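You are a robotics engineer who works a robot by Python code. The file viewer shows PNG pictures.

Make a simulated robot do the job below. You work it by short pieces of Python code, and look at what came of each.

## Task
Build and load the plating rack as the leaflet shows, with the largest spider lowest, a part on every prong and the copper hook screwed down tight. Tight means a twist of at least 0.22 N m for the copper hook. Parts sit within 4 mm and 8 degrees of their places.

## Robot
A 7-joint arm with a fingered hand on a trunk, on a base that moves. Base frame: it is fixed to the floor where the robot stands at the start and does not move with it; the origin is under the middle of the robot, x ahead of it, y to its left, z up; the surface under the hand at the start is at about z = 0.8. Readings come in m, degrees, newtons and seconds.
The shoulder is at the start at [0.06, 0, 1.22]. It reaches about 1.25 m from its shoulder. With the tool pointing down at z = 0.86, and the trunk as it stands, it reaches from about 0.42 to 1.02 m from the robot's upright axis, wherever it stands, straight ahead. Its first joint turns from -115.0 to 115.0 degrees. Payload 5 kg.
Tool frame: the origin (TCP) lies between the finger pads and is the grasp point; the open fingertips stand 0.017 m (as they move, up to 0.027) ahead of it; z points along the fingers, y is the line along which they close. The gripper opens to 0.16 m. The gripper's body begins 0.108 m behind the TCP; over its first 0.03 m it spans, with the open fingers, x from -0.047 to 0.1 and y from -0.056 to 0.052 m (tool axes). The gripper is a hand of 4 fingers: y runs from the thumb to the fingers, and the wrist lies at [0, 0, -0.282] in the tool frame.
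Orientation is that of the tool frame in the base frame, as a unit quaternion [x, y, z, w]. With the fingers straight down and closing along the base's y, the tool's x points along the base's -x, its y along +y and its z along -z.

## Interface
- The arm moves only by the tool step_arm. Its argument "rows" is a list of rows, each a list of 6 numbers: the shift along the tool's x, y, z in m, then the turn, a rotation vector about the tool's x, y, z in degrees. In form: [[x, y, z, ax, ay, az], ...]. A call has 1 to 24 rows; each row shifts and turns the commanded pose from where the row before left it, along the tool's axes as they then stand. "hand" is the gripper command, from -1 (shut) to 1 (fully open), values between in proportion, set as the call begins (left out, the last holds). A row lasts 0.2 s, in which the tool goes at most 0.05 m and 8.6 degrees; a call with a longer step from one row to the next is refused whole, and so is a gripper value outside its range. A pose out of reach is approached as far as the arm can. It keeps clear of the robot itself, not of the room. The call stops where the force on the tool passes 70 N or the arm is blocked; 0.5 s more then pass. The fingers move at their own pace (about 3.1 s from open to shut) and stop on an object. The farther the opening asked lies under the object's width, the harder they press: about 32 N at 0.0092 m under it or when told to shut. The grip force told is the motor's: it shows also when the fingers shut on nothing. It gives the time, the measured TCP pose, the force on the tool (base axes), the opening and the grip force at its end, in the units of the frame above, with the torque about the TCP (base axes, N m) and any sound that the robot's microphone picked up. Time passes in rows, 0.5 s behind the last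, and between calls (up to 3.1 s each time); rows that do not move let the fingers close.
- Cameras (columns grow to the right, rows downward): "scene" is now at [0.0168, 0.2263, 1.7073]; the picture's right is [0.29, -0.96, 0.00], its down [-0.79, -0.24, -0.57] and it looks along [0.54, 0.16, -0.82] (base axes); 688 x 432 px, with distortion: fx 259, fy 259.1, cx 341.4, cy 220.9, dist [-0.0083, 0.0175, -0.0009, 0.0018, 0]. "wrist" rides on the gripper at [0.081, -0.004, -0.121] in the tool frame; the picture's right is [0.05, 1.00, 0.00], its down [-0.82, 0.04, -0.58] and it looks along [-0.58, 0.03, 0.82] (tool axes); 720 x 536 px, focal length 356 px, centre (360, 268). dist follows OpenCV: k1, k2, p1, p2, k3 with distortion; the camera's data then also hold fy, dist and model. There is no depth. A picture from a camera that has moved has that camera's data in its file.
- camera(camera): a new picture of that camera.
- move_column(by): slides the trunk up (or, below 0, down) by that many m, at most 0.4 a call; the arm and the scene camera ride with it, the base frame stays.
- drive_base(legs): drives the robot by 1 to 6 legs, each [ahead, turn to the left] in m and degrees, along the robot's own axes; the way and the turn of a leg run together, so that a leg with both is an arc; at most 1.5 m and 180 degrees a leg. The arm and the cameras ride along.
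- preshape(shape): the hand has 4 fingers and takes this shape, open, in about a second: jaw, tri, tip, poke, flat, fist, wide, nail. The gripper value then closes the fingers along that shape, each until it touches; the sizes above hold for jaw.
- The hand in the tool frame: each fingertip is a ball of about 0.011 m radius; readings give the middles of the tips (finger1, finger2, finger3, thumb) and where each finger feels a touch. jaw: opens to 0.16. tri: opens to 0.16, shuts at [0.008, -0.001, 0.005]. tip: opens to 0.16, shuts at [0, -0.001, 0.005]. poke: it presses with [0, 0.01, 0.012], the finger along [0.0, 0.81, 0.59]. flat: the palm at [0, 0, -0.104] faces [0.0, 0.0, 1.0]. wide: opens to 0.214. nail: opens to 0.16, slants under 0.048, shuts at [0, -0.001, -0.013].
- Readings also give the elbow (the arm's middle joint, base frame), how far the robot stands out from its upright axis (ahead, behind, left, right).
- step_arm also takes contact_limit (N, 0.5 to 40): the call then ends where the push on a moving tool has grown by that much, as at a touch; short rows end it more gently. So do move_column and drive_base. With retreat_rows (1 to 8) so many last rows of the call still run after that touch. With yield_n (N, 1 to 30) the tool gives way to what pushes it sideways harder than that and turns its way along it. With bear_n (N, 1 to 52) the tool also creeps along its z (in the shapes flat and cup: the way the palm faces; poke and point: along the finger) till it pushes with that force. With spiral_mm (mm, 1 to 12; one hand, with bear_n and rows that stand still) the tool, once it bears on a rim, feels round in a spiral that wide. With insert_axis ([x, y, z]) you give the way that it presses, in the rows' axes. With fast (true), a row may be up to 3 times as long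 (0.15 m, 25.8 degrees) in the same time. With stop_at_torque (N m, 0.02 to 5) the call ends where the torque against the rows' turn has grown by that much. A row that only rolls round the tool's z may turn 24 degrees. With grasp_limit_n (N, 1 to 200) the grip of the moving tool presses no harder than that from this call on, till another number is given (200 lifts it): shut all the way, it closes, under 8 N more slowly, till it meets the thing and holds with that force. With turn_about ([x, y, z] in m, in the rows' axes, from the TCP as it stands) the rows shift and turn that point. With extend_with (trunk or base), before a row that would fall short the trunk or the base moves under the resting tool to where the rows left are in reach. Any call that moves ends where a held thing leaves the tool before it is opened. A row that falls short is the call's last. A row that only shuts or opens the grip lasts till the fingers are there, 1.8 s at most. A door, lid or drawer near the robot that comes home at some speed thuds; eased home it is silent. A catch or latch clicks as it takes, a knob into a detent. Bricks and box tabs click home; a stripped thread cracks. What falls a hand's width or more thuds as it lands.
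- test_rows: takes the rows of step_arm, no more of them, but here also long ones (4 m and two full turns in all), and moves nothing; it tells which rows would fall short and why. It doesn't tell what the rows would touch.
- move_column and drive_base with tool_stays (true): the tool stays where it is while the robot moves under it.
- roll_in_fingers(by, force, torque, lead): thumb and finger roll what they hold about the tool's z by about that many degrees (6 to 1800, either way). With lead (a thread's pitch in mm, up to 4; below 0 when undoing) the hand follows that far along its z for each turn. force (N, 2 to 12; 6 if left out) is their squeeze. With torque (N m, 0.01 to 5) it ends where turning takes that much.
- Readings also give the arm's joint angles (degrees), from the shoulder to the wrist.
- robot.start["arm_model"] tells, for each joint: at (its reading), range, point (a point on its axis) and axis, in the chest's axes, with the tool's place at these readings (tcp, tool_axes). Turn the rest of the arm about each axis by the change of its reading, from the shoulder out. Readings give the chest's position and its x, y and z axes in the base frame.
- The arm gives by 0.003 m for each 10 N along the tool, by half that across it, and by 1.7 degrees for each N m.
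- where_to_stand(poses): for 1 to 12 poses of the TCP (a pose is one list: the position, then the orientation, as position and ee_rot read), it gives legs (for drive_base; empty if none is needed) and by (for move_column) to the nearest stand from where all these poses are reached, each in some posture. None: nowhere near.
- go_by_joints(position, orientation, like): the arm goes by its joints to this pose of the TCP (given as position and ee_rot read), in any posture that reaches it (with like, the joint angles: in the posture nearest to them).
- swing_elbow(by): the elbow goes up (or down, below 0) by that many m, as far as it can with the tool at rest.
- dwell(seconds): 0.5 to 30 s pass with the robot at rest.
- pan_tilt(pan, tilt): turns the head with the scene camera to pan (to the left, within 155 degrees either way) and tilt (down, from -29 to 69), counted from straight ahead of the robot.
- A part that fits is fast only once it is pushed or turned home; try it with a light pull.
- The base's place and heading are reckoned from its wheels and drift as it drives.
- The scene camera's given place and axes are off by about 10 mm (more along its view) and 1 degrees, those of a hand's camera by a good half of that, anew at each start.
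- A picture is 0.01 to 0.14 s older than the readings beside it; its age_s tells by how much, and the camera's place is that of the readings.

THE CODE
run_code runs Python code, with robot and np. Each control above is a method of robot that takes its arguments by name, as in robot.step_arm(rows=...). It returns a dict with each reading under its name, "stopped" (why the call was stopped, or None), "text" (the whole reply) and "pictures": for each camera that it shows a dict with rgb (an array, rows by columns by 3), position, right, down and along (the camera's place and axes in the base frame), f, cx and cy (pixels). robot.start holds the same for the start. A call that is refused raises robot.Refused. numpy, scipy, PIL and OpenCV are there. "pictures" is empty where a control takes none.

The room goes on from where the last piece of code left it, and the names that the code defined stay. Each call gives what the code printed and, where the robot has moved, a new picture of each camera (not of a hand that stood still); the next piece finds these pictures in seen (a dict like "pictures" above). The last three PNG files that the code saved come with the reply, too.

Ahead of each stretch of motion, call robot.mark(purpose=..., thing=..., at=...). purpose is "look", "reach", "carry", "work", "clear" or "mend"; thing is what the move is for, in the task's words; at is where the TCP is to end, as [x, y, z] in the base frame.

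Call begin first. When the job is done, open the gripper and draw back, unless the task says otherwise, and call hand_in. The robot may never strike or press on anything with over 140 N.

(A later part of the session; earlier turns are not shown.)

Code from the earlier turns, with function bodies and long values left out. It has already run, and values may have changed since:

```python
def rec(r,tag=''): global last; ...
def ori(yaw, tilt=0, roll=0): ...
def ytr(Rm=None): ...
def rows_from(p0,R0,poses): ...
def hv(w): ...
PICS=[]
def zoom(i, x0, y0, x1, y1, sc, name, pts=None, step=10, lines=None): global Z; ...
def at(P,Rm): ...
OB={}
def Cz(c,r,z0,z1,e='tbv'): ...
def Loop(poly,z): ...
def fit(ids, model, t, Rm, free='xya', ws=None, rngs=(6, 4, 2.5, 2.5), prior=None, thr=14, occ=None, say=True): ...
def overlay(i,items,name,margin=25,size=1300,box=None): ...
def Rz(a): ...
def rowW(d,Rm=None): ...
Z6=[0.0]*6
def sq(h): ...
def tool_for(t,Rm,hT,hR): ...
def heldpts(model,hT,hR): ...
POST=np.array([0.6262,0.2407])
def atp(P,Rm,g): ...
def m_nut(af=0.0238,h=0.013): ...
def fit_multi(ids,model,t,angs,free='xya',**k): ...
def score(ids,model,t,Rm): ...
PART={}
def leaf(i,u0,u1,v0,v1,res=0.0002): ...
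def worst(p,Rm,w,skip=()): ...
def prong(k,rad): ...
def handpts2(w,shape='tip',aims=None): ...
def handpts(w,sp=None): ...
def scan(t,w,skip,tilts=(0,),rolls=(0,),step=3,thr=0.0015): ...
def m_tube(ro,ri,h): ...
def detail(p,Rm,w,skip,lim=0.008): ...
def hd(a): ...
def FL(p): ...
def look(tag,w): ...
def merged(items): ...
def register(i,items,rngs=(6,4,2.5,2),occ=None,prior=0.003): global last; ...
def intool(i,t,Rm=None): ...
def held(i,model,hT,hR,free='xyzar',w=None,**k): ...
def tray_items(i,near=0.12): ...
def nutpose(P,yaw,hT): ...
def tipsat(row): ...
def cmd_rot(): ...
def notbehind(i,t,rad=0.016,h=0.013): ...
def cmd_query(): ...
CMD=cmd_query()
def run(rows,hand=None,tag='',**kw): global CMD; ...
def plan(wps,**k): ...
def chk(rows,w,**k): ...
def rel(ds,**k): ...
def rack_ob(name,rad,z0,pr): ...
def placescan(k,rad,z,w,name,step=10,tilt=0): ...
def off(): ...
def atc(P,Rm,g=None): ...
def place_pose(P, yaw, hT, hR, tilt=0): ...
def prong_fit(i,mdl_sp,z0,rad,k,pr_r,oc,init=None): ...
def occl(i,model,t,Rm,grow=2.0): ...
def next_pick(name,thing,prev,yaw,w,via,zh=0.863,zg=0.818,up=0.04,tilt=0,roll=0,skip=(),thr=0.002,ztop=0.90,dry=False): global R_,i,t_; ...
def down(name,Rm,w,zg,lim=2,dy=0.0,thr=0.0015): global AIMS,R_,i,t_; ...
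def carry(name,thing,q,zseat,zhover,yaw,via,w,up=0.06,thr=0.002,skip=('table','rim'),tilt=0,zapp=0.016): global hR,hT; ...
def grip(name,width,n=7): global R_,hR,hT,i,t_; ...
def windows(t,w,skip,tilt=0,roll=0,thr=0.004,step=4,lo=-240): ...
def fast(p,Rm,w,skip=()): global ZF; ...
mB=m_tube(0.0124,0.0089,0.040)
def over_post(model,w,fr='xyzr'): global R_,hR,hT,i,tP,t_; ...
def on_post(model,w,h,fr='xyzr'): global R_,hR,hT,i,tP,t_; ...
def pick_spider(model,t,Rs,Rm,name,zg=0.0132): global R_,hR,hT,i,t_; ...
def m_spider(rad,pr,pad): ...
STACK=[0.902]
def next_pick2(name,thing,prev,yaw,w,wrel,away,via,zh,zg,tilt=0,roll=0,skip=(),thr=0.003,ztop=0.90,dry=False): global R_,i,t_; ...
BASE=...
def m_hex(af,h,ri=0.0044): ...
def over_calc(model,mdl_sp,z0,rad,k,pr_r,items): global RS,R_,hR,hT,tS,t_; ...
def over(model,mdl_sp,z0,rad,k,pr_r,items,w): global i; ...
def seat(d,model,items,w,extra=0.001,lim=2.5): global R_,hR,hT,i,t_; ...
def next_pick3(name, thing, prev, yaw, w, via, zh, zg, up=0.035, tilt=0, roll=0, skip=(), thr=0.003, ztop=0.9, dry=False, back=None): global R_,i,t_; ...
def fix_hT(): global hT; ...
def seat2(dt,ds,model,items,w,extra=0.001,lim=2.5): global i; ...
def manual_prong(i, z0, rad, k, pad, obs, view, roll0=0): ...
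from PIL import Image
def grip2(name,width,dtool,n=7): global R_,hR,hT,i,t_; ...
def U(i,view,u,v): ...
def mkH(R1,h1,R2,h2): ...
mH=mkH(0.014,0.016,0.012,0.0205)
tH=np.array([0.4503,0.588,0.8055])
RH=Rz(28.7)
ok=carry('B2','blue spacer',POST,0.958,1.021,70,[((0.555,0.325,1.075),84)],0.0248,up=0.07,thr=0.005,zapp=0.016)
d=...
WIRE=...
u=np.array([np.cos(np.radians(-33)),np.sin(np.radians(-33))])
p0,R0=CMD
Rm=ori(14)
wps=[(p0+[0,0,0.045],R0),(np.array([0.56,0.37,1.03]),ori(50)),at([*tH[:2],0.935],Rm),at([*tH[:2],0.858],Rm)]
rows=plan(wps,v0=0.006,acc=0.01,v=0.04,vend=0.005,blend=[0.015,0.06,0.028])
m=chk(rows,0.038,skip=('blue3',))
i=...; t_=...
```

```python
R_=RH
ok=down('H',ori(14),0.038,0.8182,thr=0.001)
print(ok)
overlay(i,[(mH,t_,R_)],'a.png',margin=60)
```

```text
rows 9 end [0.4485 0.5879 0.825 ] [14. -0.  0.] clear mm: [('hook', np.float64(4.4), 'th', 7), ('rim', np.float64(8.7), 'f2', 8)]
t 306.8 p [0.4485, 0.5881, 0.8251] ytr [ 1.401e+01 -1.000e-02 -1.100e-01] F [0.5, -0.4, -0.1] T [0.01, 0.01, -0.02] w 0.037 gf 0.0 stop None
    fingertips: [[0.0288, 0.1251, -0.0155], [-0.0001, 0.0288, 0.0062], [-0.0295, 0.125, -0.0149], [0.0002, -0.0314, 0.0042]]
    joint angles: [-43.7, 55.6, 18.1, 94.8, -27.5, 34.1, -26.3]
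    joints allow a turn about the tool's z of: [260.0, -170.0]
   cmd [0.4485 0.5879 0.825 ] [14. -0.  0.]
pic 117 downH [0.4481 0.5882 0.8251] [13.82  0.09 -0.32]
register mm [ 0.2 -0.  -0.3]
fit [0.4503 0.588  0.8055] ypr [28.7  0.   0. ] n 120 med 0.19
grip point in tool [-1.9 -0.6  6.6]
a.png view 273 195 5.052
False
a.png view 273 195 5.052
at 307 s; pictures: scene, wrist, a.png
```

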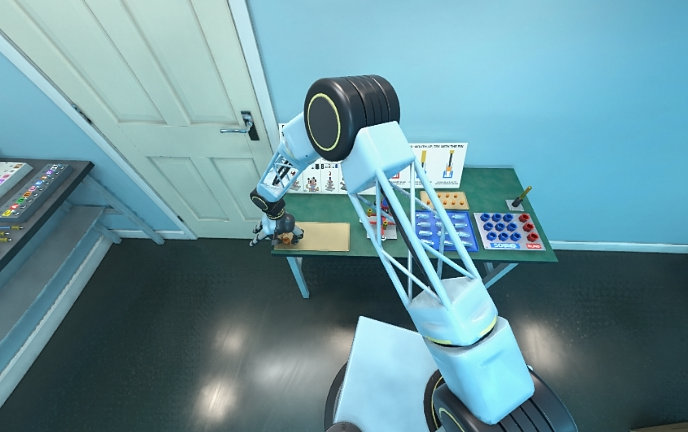

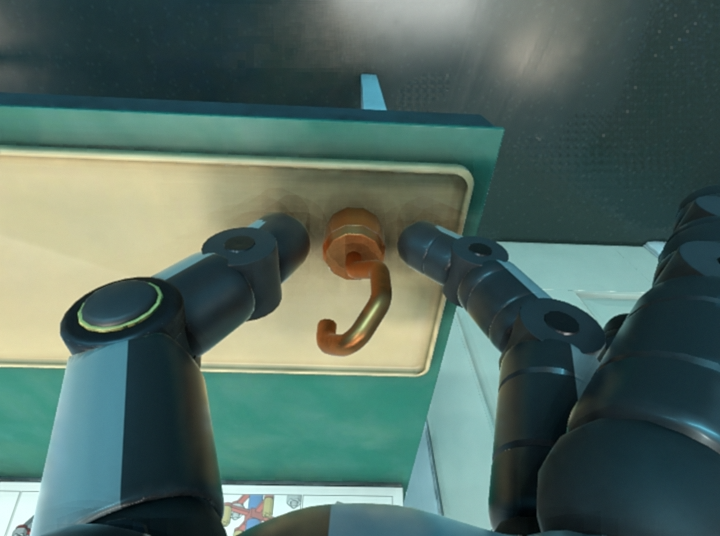

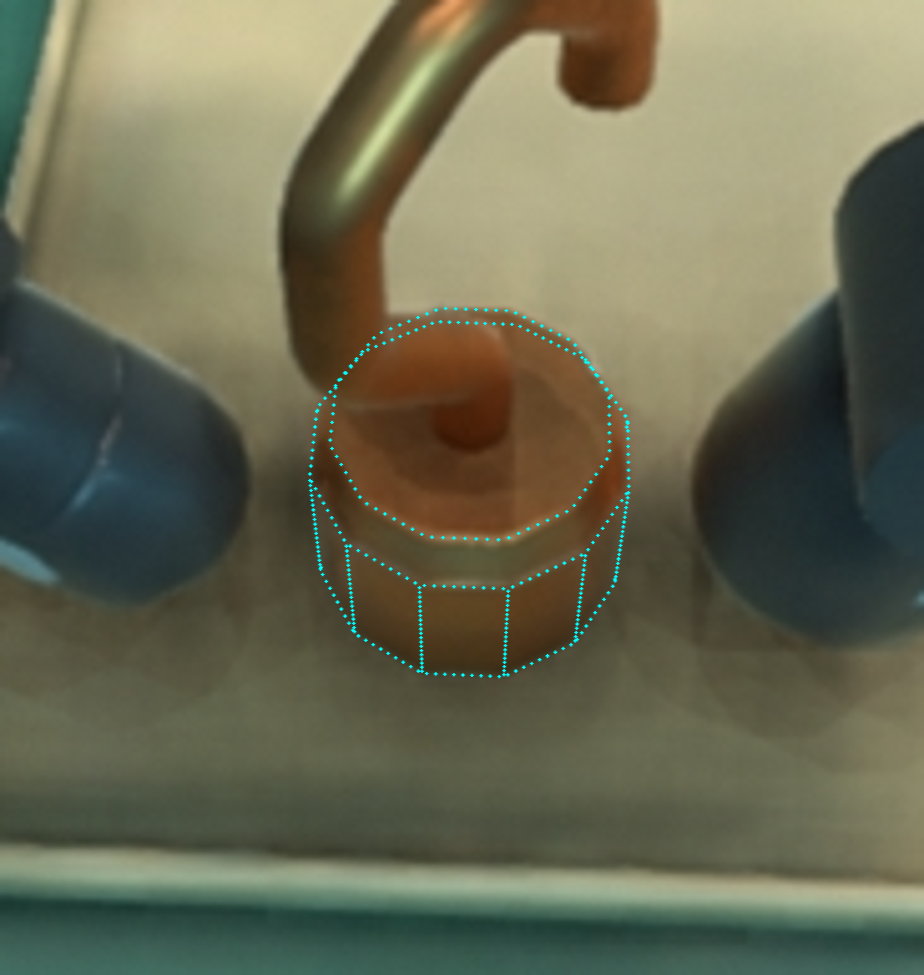

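```python
r=run([[-0.0018,0.0003,0.0018,0,0,0]],contact_limit=2,tag='downH2')
r=run([Z6,Z6],hand=hv(0.017),grasp_limit_n=10,tag='gripH')
i=look('gripH',0.027); register(i,[(mH,tH,RH)])
t_,R_=fit(i,mH,tH,RH,'xya',rngs=(4,3,2)); hT,hR=intool(i,t_,R_); print('in tool',np.round(hT*1e3,1)); overlay(i,[(mH,t_,R_)],'a.png',margin=60)
```

```text
t 307.3 p [0.4503, 0.589, 0.8228] ytr [ 1.401e+01 -1.000e-02 -1.100e-01] F [-0.3, -0.6, 0.0] T [0.01, 0.01, -0.03] w 0.037 gf 0.0 stop None
    fingertips: [[0.0288, 0.1251, -0.0155], [-0.0001, 0.0288, 0.0062], [-0.0295, 0.125, -0.0149], [0.0002, -0.0314, 0.0042]]
    joint angles: [-43.7, 55.9, 18.1, 94.4, -27.5, 34.3, -26.4]
    joints allow a turn about the tool's z of: [260.0, -170.0]
   cmd [0.4502 0.5887 0.8232] [14. -0.  0.]
t 308.8 p [0.4502, 0.589, 0.8223] ytr [14.01  0.1  -0.13] F [0.1, 0.1, 0.5] T [0.0, -0.01, 0.05] w 0.0248 gf 9.6 stop None
    mean force: [-0.16, -0.16, 0.11]
    fingertips: [[0.0299, 0.1107, -0.0038], [0.0005, 0.0227, 0.006], [-0.0294, 0.1098, -0.004], [-0.0002, -0.0242, 0.0036]]
    touch: [-, [-0.0005, 0.0152, 0.0052], -, [-0.0007, -0.0136, 0.0034]]
    joint angles: [-43.7, 55.9, 18.1, 94.4, -27.6, 34.2, -26.4]
    joints allow a turn about the tool's z of: [260.0, -170.0]
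   cmd [0.4502 0.5887 0.8232] [14. -0.  0.]
pic 118 gripH [0.4498 0.591  0.8231] [13.97  0.04 -0.24]
register mm [ 1.1 -2.9 -1. ]
fit [0.4503 0.588  0.8055] ypr [29.8  0.   0. ] n 106 med 0.27
in tool [ 0.6  0.1 16.6]
a.png view 271 196 5.026
at 309 s; pictures: scene, wrist, a.png
```

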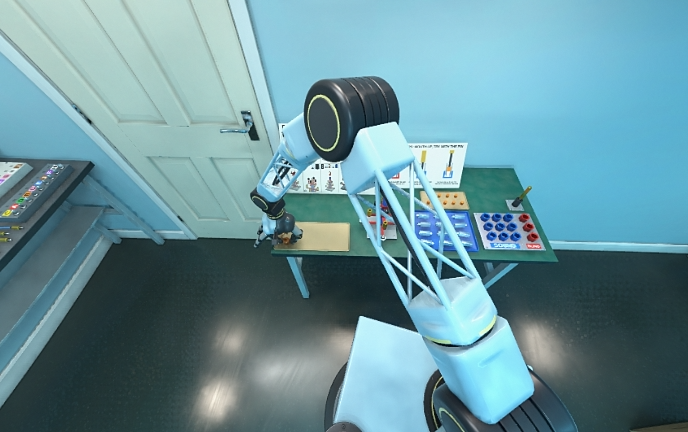

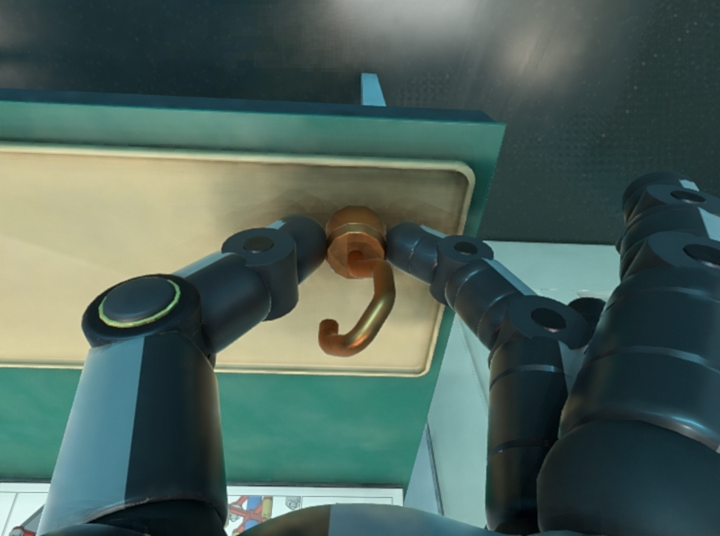

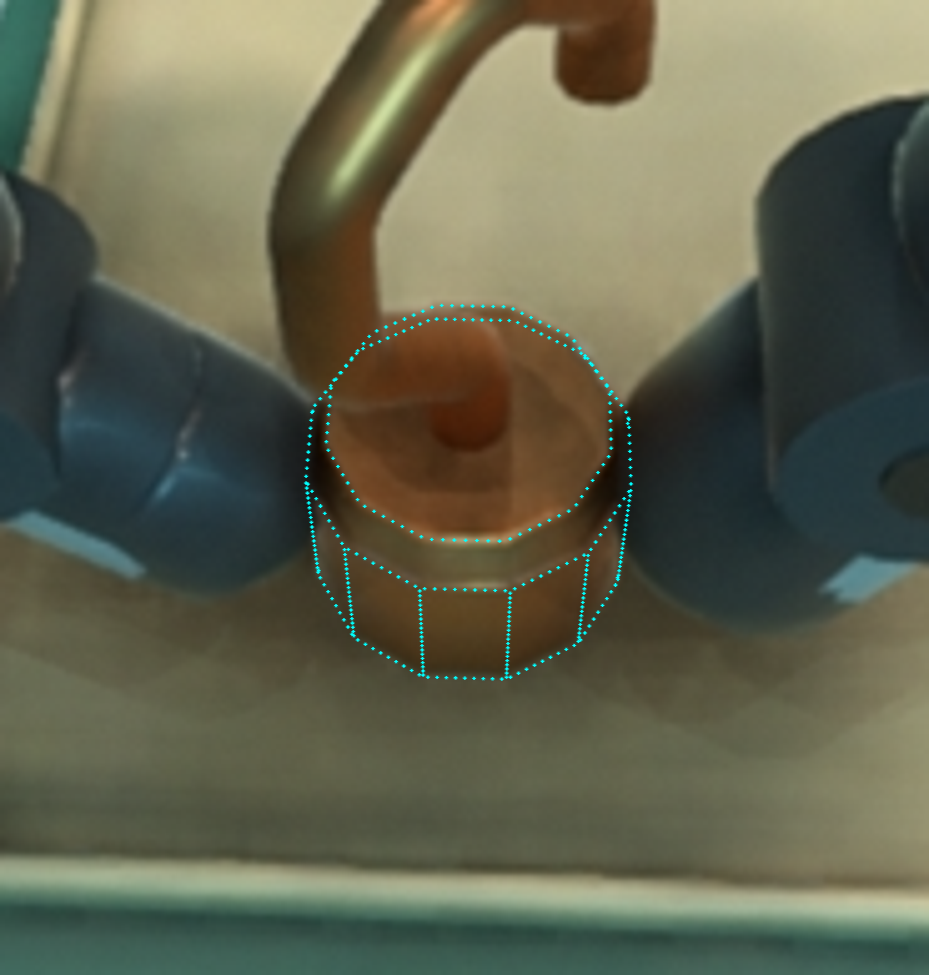

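```python
hT=np.array([0.0003,0.0,0.017]); R_=Rz(29.0); OB.pop('hook')
iG=i
ok=carry('H','copper hook',POST,1.008,1.021,14,[((0.56,0.36,1.06),14)],0.027,up=0.08,thr=0.005,zapp=0.016)
i=look('overStud',0.027)
a=PICS[iG]['p']['rgb']; b=PICS[i]['p']['rgb']
Image.fromarray(np.hstack([a[190:370,300:410],b[190:370,300:410]])[::-1,::-1]).resize((1100,900),Image.BICUBIC).save('b.png')
```

```text
rows 18 end [0.6265 0.2408 1.038 ] [14. -0.  0.] clear mm: [('post', np.float64(11.8), 'held', 17)]
at seat [('post', np.float64(11.5), 'f2')]
t 312.8 p [0.6253, 0.2402, 1.0386] ytr [14.01 -0.    0.  ] F [0.3, -0.2, -0.9] T [-0.01, -0.02, -0.02] w 0.0247 gf 9.6 stop None
    fingertips: [[0.0296, 0.0946, 0.0044], [0.0005, 0.0227, 0.006], [-0.0298, 0.0948, 0.0045], [-0.0001, -0.0227, 0.0037]]
    touch: [-, [-0.0015, 0.015, 0.0058], -, [-0.0011, -0.0123, 0.0039]]
    joint angles: [-2.7, 30.8, 25.8, 109.8, -19.1, 43.6, -64.6]
    joints allow a turn about the tool's z of: [300.0, -140.0]
   cmd [0.6265 0.2408 1.038 ] [14. -0.  0.]
pic 119 overStud [0.6259 0.2405 1.0404] [ 1.391e+01  1.000e-02 -1.800e-01]
at 313 s; pictures: scene, wrist, b.png
```

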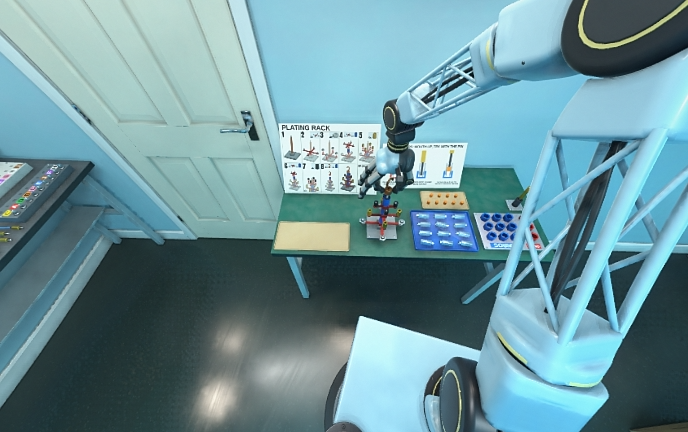

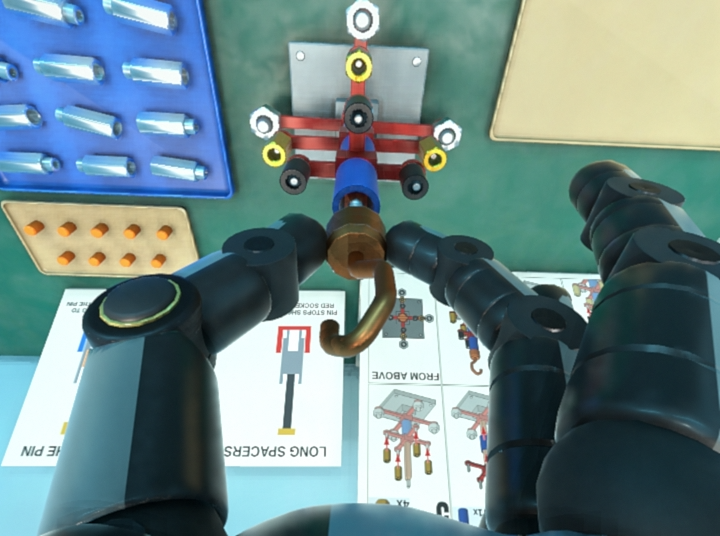

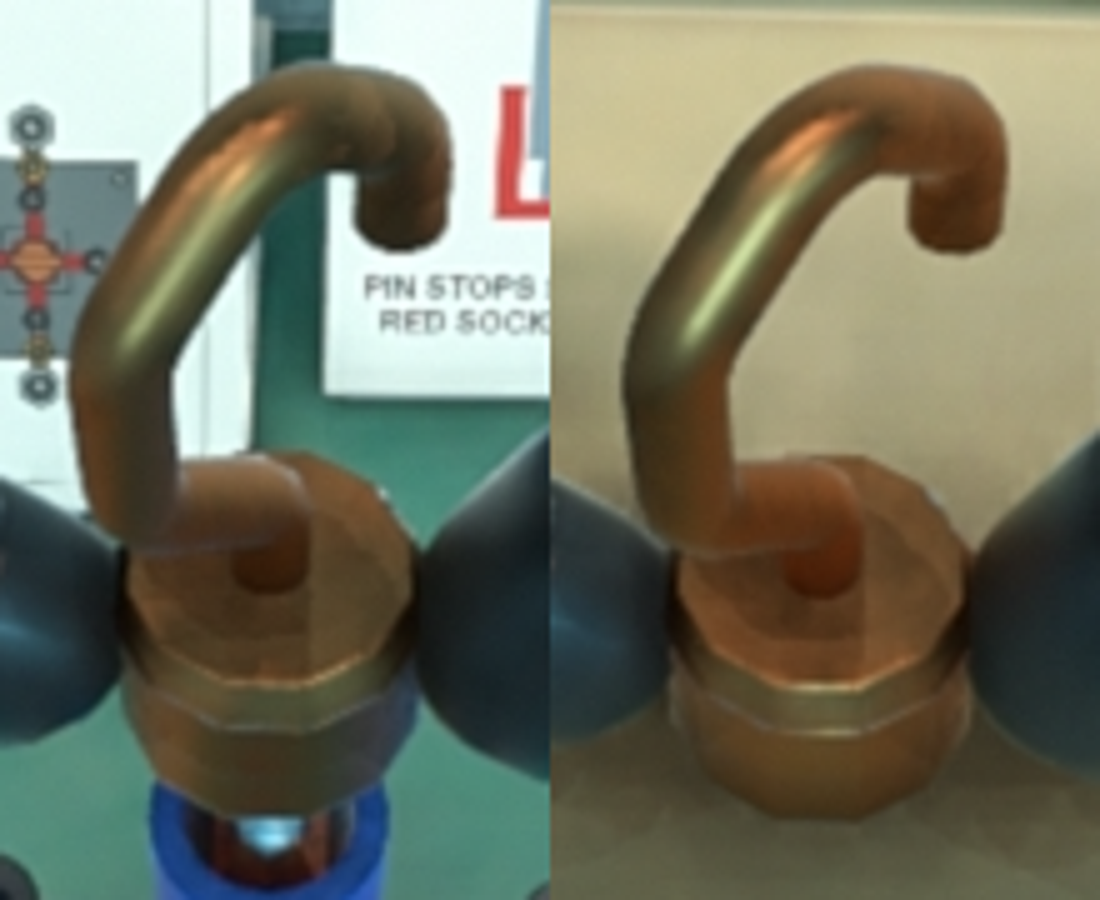

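```python
pri=np.array([0.002,0.002,1,0.02,0.02,0.2])
t_,R_,hT,hR=held(i,mH,hT,hR,'xya',prior=pri,say=False,rngs=(3,2,2)); oc=occl(i,mH,t_,R_)
register(i,BASE,occ=oc)
t_,R_,hT,hR=held(i,mH,hT,hR,'xya',prior=pri,rngs=(2.5,2))
tB,_=fit(i,mB,[*POST,0.9585],Rz(0),'xy',occ=lambda P,uv:oc(P,uv)&(P[:,2]>0.975),rngs=(3,2,2))
print('to post',np.round((POST-t_[:2])*1e3,1),'to spacer',np.round((tB-t_)[:2]*1e3,1),'cmd off',np.round(off()*1e3,1))
overlay(i,[(mH,t_,R_),(mB,tB,Rz(0)),([Cz((0,0),0.004,0.9965,1.011,'vb')],np.r_[POST,0],Rz(0))],'a.png',margin=15,size=1100)
```

```text
in tool [-0.1  0.3 17. ] change mm [-0.4  0.3 -0. ] deg [0.  0.  1.1]
register mm [ 0.6 -0.3  0.2]
fit [0.6266 0.2404 1.0236] ypr [27.4  0.  -0.2] n 141 med 0.35
in tool [-0.1  0.3 17. ] change mm [-0. -0.  0.] deg [0.  0.  0.4]
fit [0.626  0.2404 0.9585] ypr [0. 0. 0.] n 74 med 0.15
to post [-0.4  0.3] to spacer [-0.5 -0. ] cmd off [ 0.   0.6 -2.6]
a.png view 315 240 5.428
at 313 s; pictures: a.png
```

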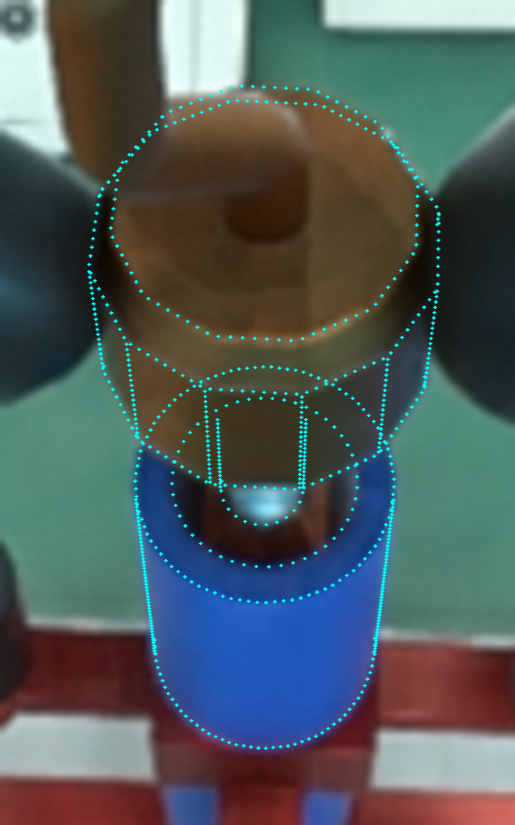

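```python
rows=rel([[-0.0004,0.0001,-0.004],[-0.0004,0.0001,-0.024]],v0=0.004,acc=0.001,v=0.003,vend=0.002,blend=0.001)
r=run(rows,contact_limit=3,tag='ontoStud')
i=look('onStud',0.027)
a=PICS[iG]['p']['rgb']; b=PICS[i]['p']['rgb']
Image.fromarray(np.hstack([a[170:370,300:410],b[170:370,300:410]])[::-1,::-1]).resize((1100,1000),Image.BICUBIC).save('b.png')
```

```text
t 314.9 p [0.6256, 0.2401, 1.0209] ytr [14.01 -0.    0.  ] F [-0.4, -1.3, -0.6] T [0.0, 0.03, -0.01] w 0.0246 gf 10.0 stop stopped in row 8: the force on the tool changed by as much as was asked; the commanded pose now lies on the row's line, as far along as the tool got
    fingertips: [[0.0296, 0.0946, 0.0044], [0.0004, 0.0223, 0.0059], [-0.0298, 0.0948, 0.0045], [-0.0001, -0.0227, 0.0037]]
    touch: [-, [-0.0014, 0.014, 0.0064], -, [-0.0004, -0.0139, 0.0038]]
    joint angles: [-3.3, 32.2, 25.0, 110.3, -20.1, 41.7, -63.7]
    joints allow a turn about the tool's z of: [300.0, -140.0]
    stopped in row 8: the force on the tool changed by as much as was asked; the commanded pose now lies on the row's line, as far along as the tool got
   cmd [0.6262 0.2406 1.021 ] [13.97 -0.    0.  ]
pic 120 onStud [0.6254 0.2412 1.0207] [13.92 -0.02 -0.16]
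at 315 s; pictures: scene, wrist, b.png
```

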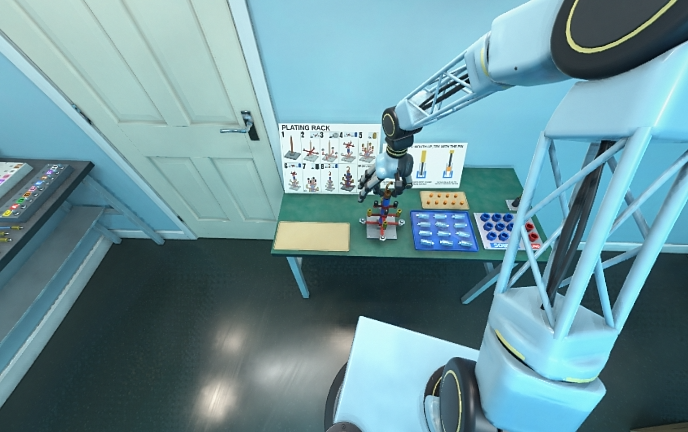

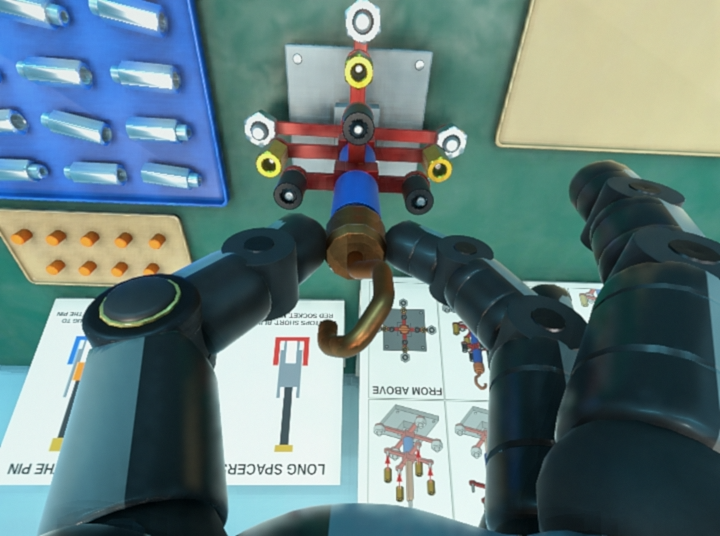

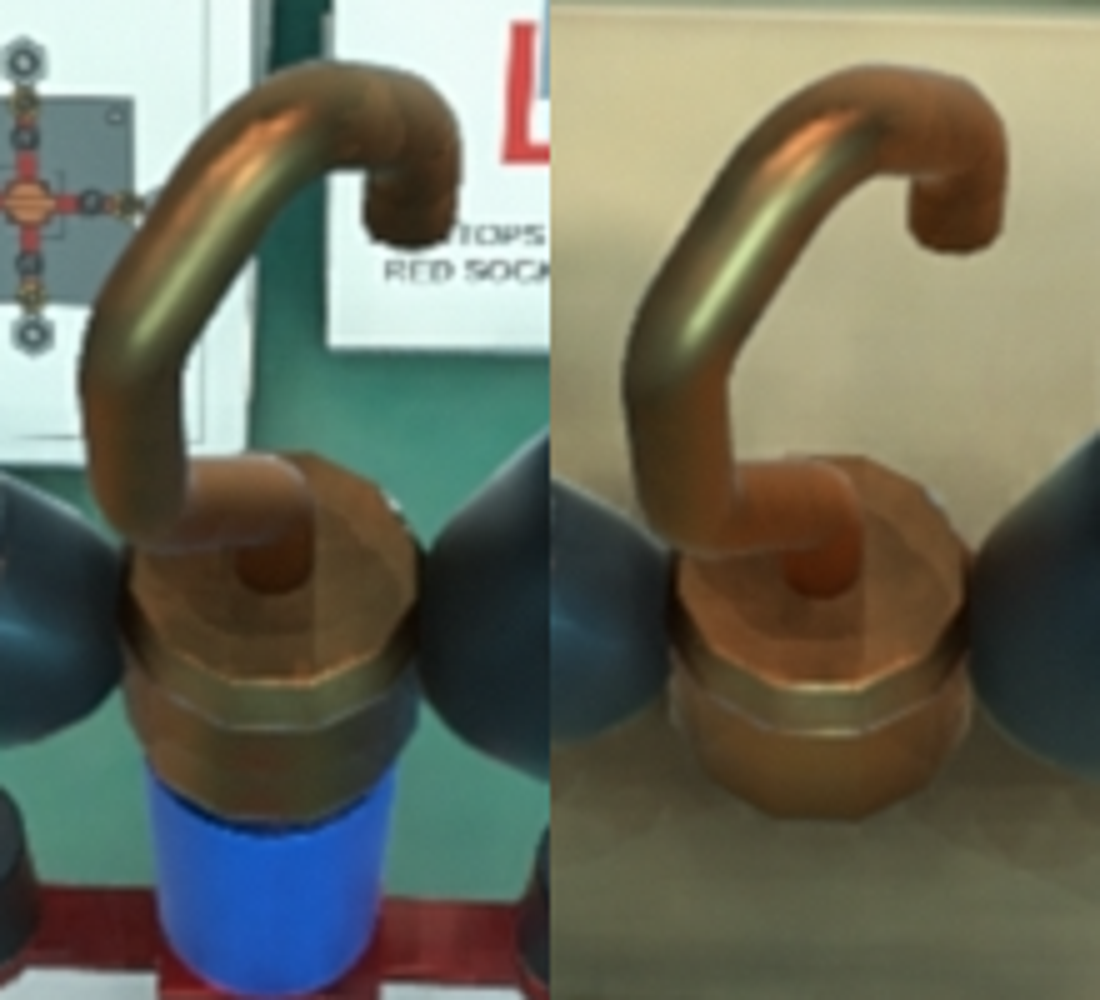

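```python
robot.mark(purpose='work',thing='copper hook',at=FL(CMD[0]+[0,0,-0.006]))
r=rec(robot.roll_in_fingers(by=720,force=6,torque=0.12,lead=1.25),'roll1'); print(r['text']); CMD=cmd_query(); print(CMD[0],ytr(CMD[1]))
i=look('roll1',0.031)
a=PICS[120]['p']['rgb']; b=PICS[i]['p']['rgb']
Image.fromarray(np.hstack([a[170:370,300:410],b[170:370,300:410]])[::-1,::-1]).resize((1100,1000),Image.BICUBIC).save('b.png')
```

```text
time: 367.1
position: [0.6266, 0.2406, 1.0177]
ee_rot: [0.993, 0.117, -0.004, 0.002]
contact_force: [-0.3, 0.2, 0.3]
mean force: [0.07, -0.02, 0.22]
wrist_torque: [0.02, -0.02, 0.0]
grip_width: 0.0334
gripper_force: 0.1
shape: tip
fingertips: [[0.0308, 0.1255, -0.0153], [0.0, 0.0285, 0.0075], [-0.0292, 0.121, -0.0111], [0.0007, -0.0295, 0.0043]]
joint angles: [-37.5, 31.8, -18.3, 109.7, 14.5, 41.3, 87.3]
elbow: [0.3065, 0.1683, 1.6205]
trunk travel left (down, up): [-0.574, 0.416]
robot x, y, heading: [-0.001, 0.0014, -0.0]
stands out: [0.734, 0.31, 0.35, 0.35]
chest position: [-0.0, -0.0, 1.2185]
chest axes: [[1.0, 0.0, -0.0001], [0.0, 1.0, -0.0002], [0.0001, 0.0002, 1.0]]
head pan, tilt: [16.7, 55.6]
fingers rolled: 720.0
strokes: 7
[0.62675   0.2400625 1.0185   ] [-166.75    0.57    0.27]
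pic 121 roll1 [0.6266 0.2407 1.0178] [-166.64    0.54    0.2 ]
at 367 s; pictures: scene, wrist, b.png
```

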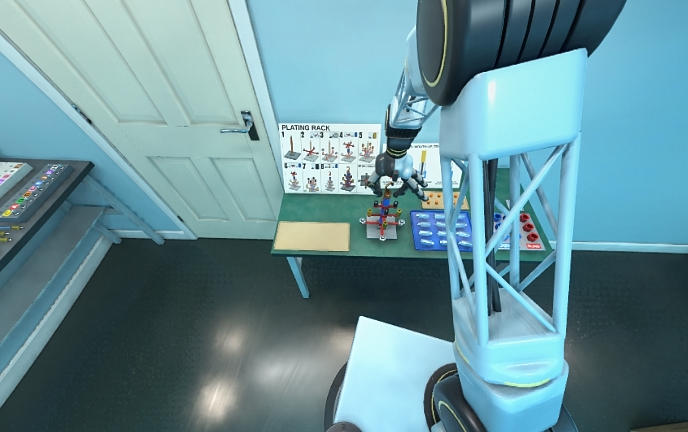

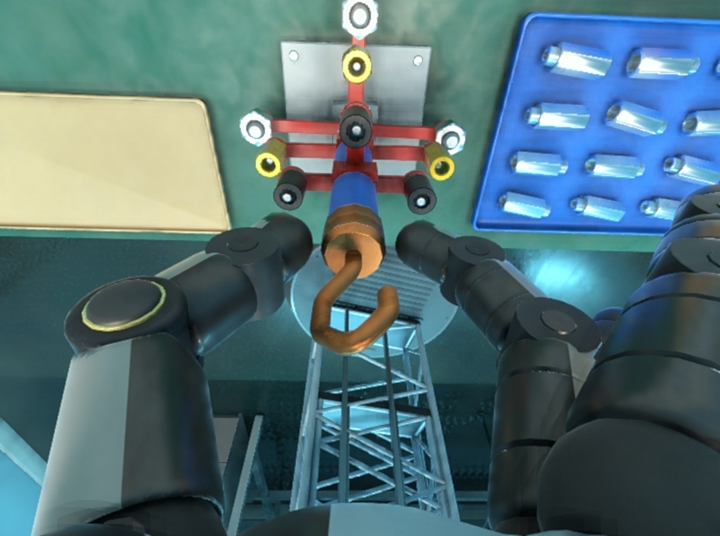

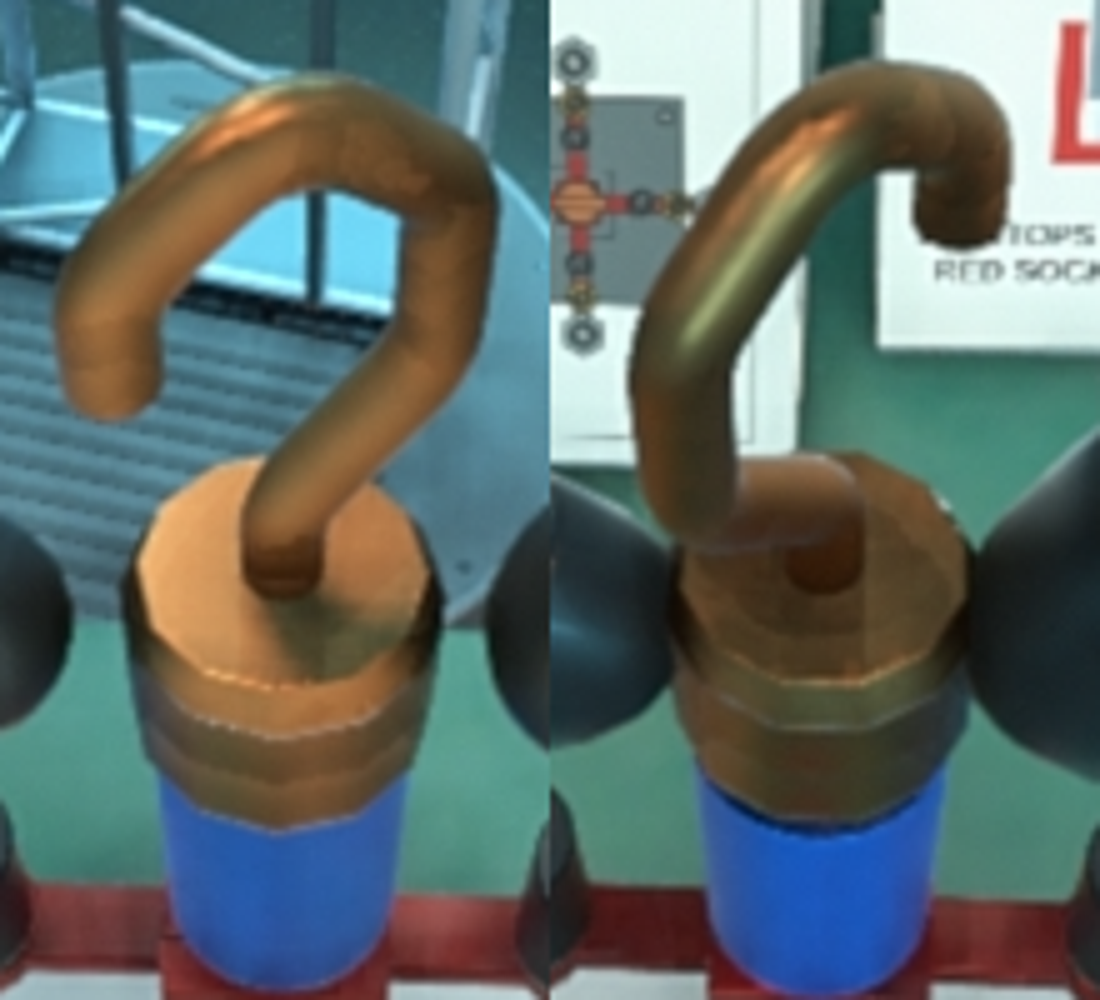

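```python
def hookpose(i,a0s=(0,10,20),z0=1.002,say=True):
    # the camera is registered on the base plate and the top spacer; then the hook's height is fitted on the post's axis
    oc=occl(i,mH,np.r_[POST,z0],Rz(0)); register(i,BASE,occ=oc)
    tB,_=fit(i,mB,[*POST,0.9585],Rz(0),'xy',occ=lambda P,uv:oc(P,uv)&(P[:,2]>0.965)&(P[:,2]<0.993),rngs=(3,2,2),say=False)
    best=None
    for a in a0s:
        t,Rm=fit(i,mH,[*POST,z0],Rz(a),'xyza',rngs=(4,3,2,2),prior=np.array([0.002,0.002,0.004,1,1,1]),say=False); s=score(i,mH,t,Rm)
        if best is None or s>best[0]: best=(s,t,Rm)
    s,t,Rm=best
    t2,R2=fit(i,mH,[*POST,t[2]],Rm,'za',rngs=(3,2,2),say=False)
    print('free fit',np.round((t-[*POST,0])*1e3,1),'on axis z',round(t2[2],4),'spacer off',np.round((tB[:2]-POST)*1e3,1),'in tool',np.round(intool(i,t,Rm)[0]*1e3,1))
    overlay(i,[(mH,t,Rm),(mB,tB,Rz(0))],'a.png',margin=15,size=1000)
    return t,Rm
for j in (120,121): t_,R_=hookpose(j)
print(robot.test_rows(rows=[[0,0,0,0,0,100]])['text'])
```

```text
register mm [ 0.8 -1.2  0.5]
free fit [-2.0000e-01 -7.0000e-01  1.0047e+03] on axis z 1.0044 spacer off [ 0.9 -0.2] in tool [ 0.2 -0.  16.5]
a.png view 316 239 5.435
register mm [-0.7 -0.   0. ]
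free fit [0.000e+00 9.000e-01 1.001e+03] on axis z 1.0005 spacer off [-0.7  0.7] in tool [ 0.7 -0.9 16.8]
a.png view 318 241 5.474
every row is in reach
fingertips at the last pose, as now bent (base frame): [[0.504, 0.203, 1.035], [0.599, 0.239, 1.012], [0.504, 0.263, 1.03], [0.657, 0.242, 1.014]]
at 367 s; pictures: scene, wrist, a.png
```

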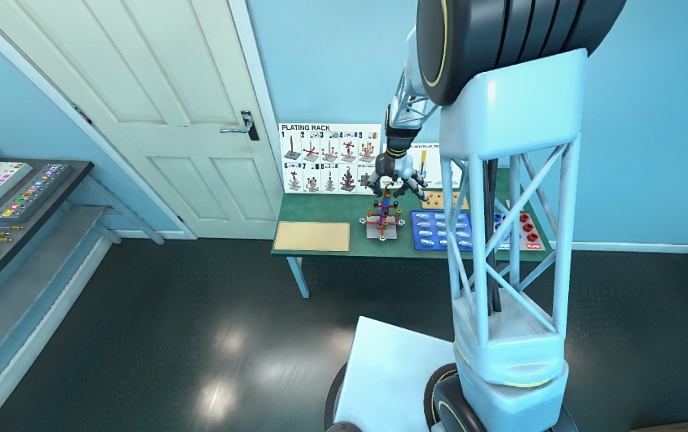

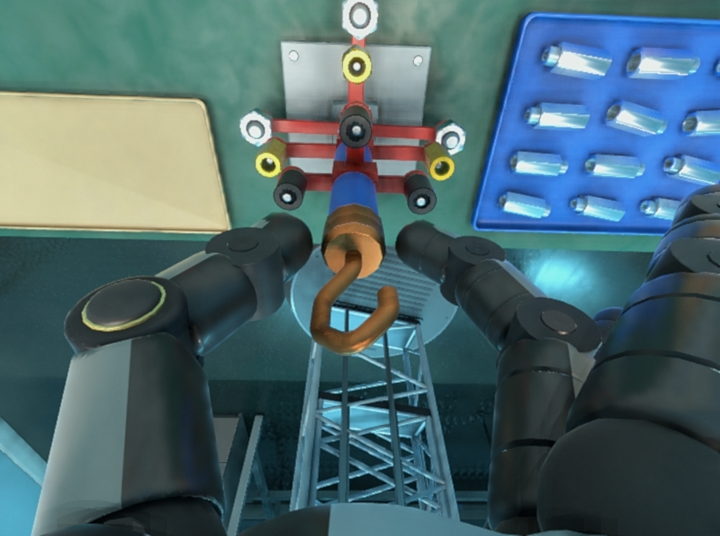

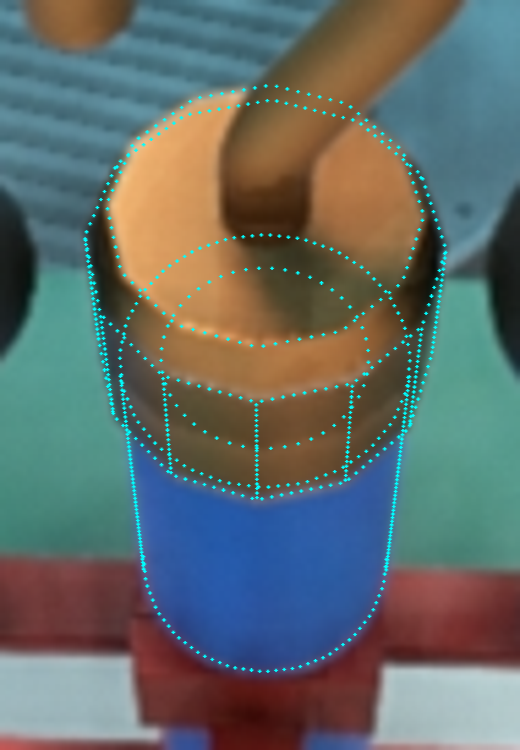

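```python
YAW=-166.75; ZC=1.018
def turnrows(y0,y1,z0,z1,step=15,ease=True):
    L=abs(y1-y0); n=1
    while True:
        st=np.array([min(step,step*(0.4+0.3*k),step*(0.4+0.3*(n-1-k))) for k in range(n)])
        if st.sum()>=L: break
        n+=1
    f=np.cumsum(st)/st.sum(); rows=[]
    ps=[(np.r_[POST,z0+(z1-z0)*x],ori(y0+(y1-y0)*x)) for x in f]
    return rows_from(*CMD,ps)
def stroke(y1,step=15,tq=0.1,n=8):
    global YAW,ZC
    rows=turnrows(YAW,y1,ZC,ZC-0.00125*(YAW-y1)/360,step)
    r=run([Z6]+rows,hand=hv(0.017),grasp_limit_n=n,stop_at_torque=tq,tag='stroke')
    y=ytr(CMD[1])[0]; y+=360*round(((y1 if not r['stopped'] else (YAW+y1)/2)-y)/360)
    print('turned',round(YAW-y,1)); YAW=y; ZC=CMD[0][2]; return r
def back(y1,step=23):
    global YAW
    r=run([Z6]+turnrows(YAW,y1,ZC,ZC,step),hand=hv(0.036),tag='back'); YAW=y1; return r
rows=turnrows(YAW,-265,ZC,ZC-0.00035); print(np.round(rows,4)); print(chk(rows,0.027,skip=('post','blue3')))
rows=turnrows(YAW,100,ZC,ZC); print(chk(rows,0.036,skip=('post','blue3')))
```

```text
[[-4.00000e-04 -7.00000e-04  5.00000e-04  2.92900e-01  5.54800e-01
   5.45910e+00]
 [ 0.00000e+00  0.00000e+00  0.00000e+00  0.00000e+00  0.00000e+00
   9.55210e+00]
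 [ 0.00000e+00  0.00000e+00  0.00000e+00  0.00000e+00  0.00000e+00
   1.36458e+01]
 [ 0.00000e+00  0.00000e+00  0.00000e+00  0.00000e+00  0.00000e+00
   1.36458e+01]
 [ 0.00000e+00  0.00000e+00  0.00000e+00  0.00000e+00  0.00000e+00
   1.36458e+01]
 [ 0.00000e+00  0.00000e+00  0.00000e+00  0.00000e+00  0.00000e+00
   1.36458e+01]
 [ 0.00000e+00  0.00000e+00  0.00000e+00  0.00000e+00  0.00000e+00
   1.36458e+01]
 [ 0.00000e+00  0.00000e+00  0.00000e+00  0.00000e+00  0.00000e+00
   9.55210e+00]
 [ 0.00000e+00  0.00000e+00  0.00000e+00  0.00000e+00  0.00000e+00
   5.45830e+00]]
rows 9 end [0.6262 0.2407 1.0176] [95. -0.  0.] clear mm: []
0.031649999999999956
rows 20 end [0.6262 0.2407 1.018 ] [100.  -0.   0.] clear mm: []
0.03200000000000003
at 367 s; pictures: none, as the robot has not moved
```

```python
def stroke(y1,step=15,tq=0.1,n=8):
    global YAW,ZC,CMD
    sv=CMD; p1=(np.r_[POST,ZC],ori(YAW)); r0=rows_from(*CMD,[p1]); CMD=p1
    rows=turnrows(YAW,y1,ZC,ZC-0.00125*(YAW-y1)/360,step); CMD=sv
    rows=[[0.,0.,float(w[2]),0.,0.,float(w[5])] for w in rows]
    pre=(r0 if np.abs(r0[0][:3]).max()>2e-4 else [])+[Z6]
    r=run(pre+rows,hand=hv(0.017),grasp_limit_n=n,stop_at_torque=tq,tag='stroke')
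    y=ytr(CMD[1])[0]; y+=360*round(((y1 if not r['stopped'] else (YAW+y1)/2)-y)/360)
    print('turned',round(YAW-y,1)); YAW=y; ZC=CMD[0][2]; return r
r=stroke(-265)
i=look('stroke',0.027); t_,R_=hookpose(i,z0=1.0005)
```

```text
t 370.1 p [0.6264, 0.2413, 1.0167] ytr [ 9.527e+01 -7.000e-02  2.500e-01] F [-1.4, 1.4, -0.6] T [0.0, 0.04, 0.01] w 0.0226 gf 8.2 stop None
    fingertips: [[0.03, 0.0955, 0.0041], [-0.0002, 0.0217, 0.0056], [-0.0296, 0.0948, 0.0036], [-0.0004, -0.0233, 0.0042]]
    touch: [-, [-0.0006, 0.0121, 0.0065], -, [0.001, -0.0135, 0.0025]]
    joint angles: [-58.2, 39.3, -46.3, 110.1, 38.5, 47.6, 165.7]
    joints allow a turn about the tool's z of: [30.0, -360.0]
   cmd [0.6262 0.2407 1.0177] [95. -0.  0.]
turned 98.2
pic 122 stroke [0.6254 0.2418 1.0179] [ 9.511e+01 -1.000e-02  1.600e-01]
register mm [ 0.3  0.8 -1.5]
free fit [7.0000e-01 2.0000e-01 1.0006e+03] on axis z 1.0009 spacer off [-0.1  0.6] in tool [ 1.8 -1.  15.8]
a.png view 317 241 5.474
at 370 s; pictures: scene, wrist, a.png
```

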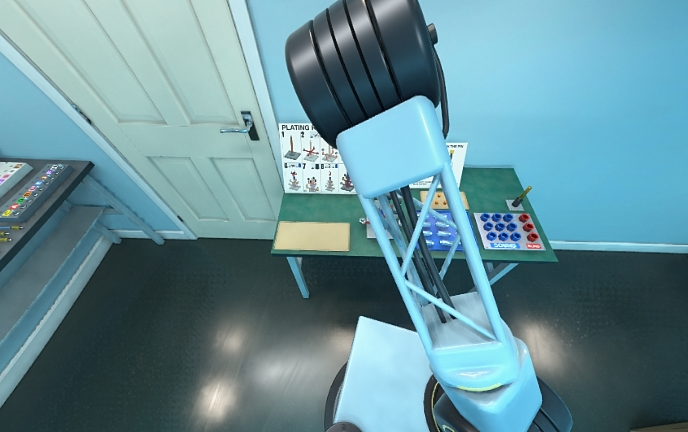

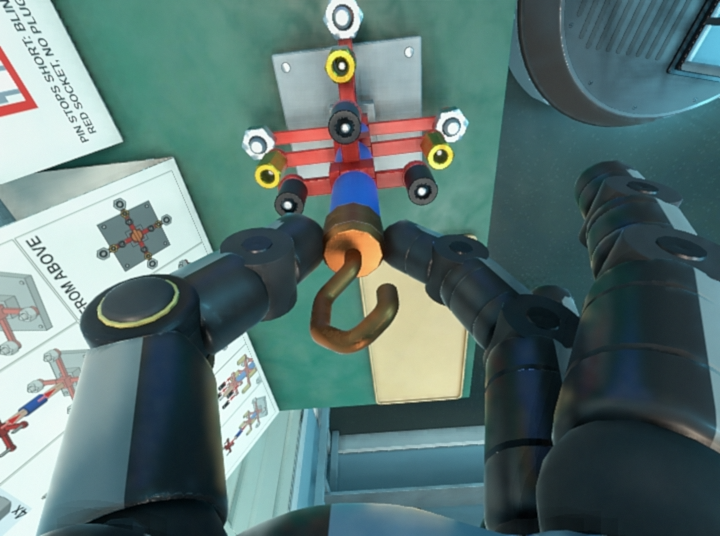

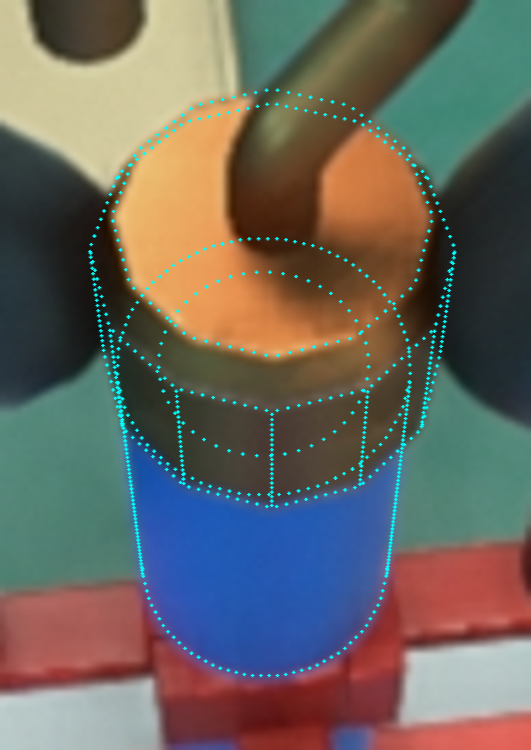

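```python
def back(y1,step=20,w=0.038):
    global YAW
    rows=[[0.,0.,0.,0.,0.,float(x[5])] for x in turnrows(YAW,y1,ZC,ZC,step)]
    r=run([Z6]+rows,hand=hv(w),tag='back'); YAW=y1; return r
r=back(85)
i=look('back',0.038); t_,R_=hookpose(i,z0=1.0005)
if not r['stopped'] and np.linalg.norm(intool(i,t_,R_)[0][:2]-[0.0005,-0.0007])<0.003:
    r=stroke(-255,step=16)
    i=look('stroke',0.027); t_,R_=hookpose(i,z0=0.9995)
```

```text
t 376.2 p [0.6259, 0.241, 1.0181] ytr [ 8.506e+01  8.000e-02 -8.000e-02] F [0.0, -0.5, 0.0] T [0.01, 0.0, -0.02] w 0.0372 gf 0.0 stop None
    fingertips: [[0.0292, 0.1245, -0.0145], [-0.0012, 0.0298, 0.007], [-0.0301, 0.125, -0.0151], [0.001, -0.0315, 0.004]]
    joint angles: [7.1, 36.2, 39.0, 110.3, -31.9, 44.6, -125.1]
    joints allow a turn about the tool's z of: [360.0, -70.0]
   cmd [0.6262 0.2407 1.0177] [85. -0.  0.]
pic 123 back [0.6262 0.2416 1.018 ] [85.06  0.1  -0.14]
register mm [-0.1  0.  -0.5]
free fit [6.000e-01 2.000e-01 9.996e+02] on axis z 1.0 spacer off [-0.1  0.2] in tool [ 0.6 -0.7 18. ]
a.png view 318 242 5.515
t 382.8 p [0.6259, 0.2418, 1.0163] ytr [ 1.0454e+02 -4.0000e-02 -3.2000e-01] F [-0.5, 2.9, 0.8] T [0.01, -0.02, 0.04] w 0.0225 gf 7.9 stop None
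    fingertips: [[0.0301, 0.0955, 0.004], [0.0, 0.0207, 0.0055], [-0.03, 0.1001, 0.0025], [0.0002, -0.0234, 0.0039]]
    touch: [-, [0.0016, 0.0133, 0.0058], -, [-0.0014, -0.0145, 0.0033]]
    joint angles: [-57.4, 38.6, -44.9, 110.4, 37.5, 46.4, 157.2]
    joints allow a turn about the tool's z of: [40.0, -360.0]
   cmd [0.6262 0.2407 1.0165] [105.  -0.   0.]
turned 340.0
pic 124 stroke [0.6247 0.2428 1.0171] [ 1.0462e+02  8.0000e-02 -2.8000e-01]
register mm [ 0.7  0.2 -0.6]
free fit [6.000e-01 6.000e-01 9.986e+02] on axis z 0.9996 spacer off [-0.2  0.8] in tool [ 2.  -0.8 17.9]
a.png view 318 245 5.597
at 383 s; pictures: scene, wrist, a.png
```

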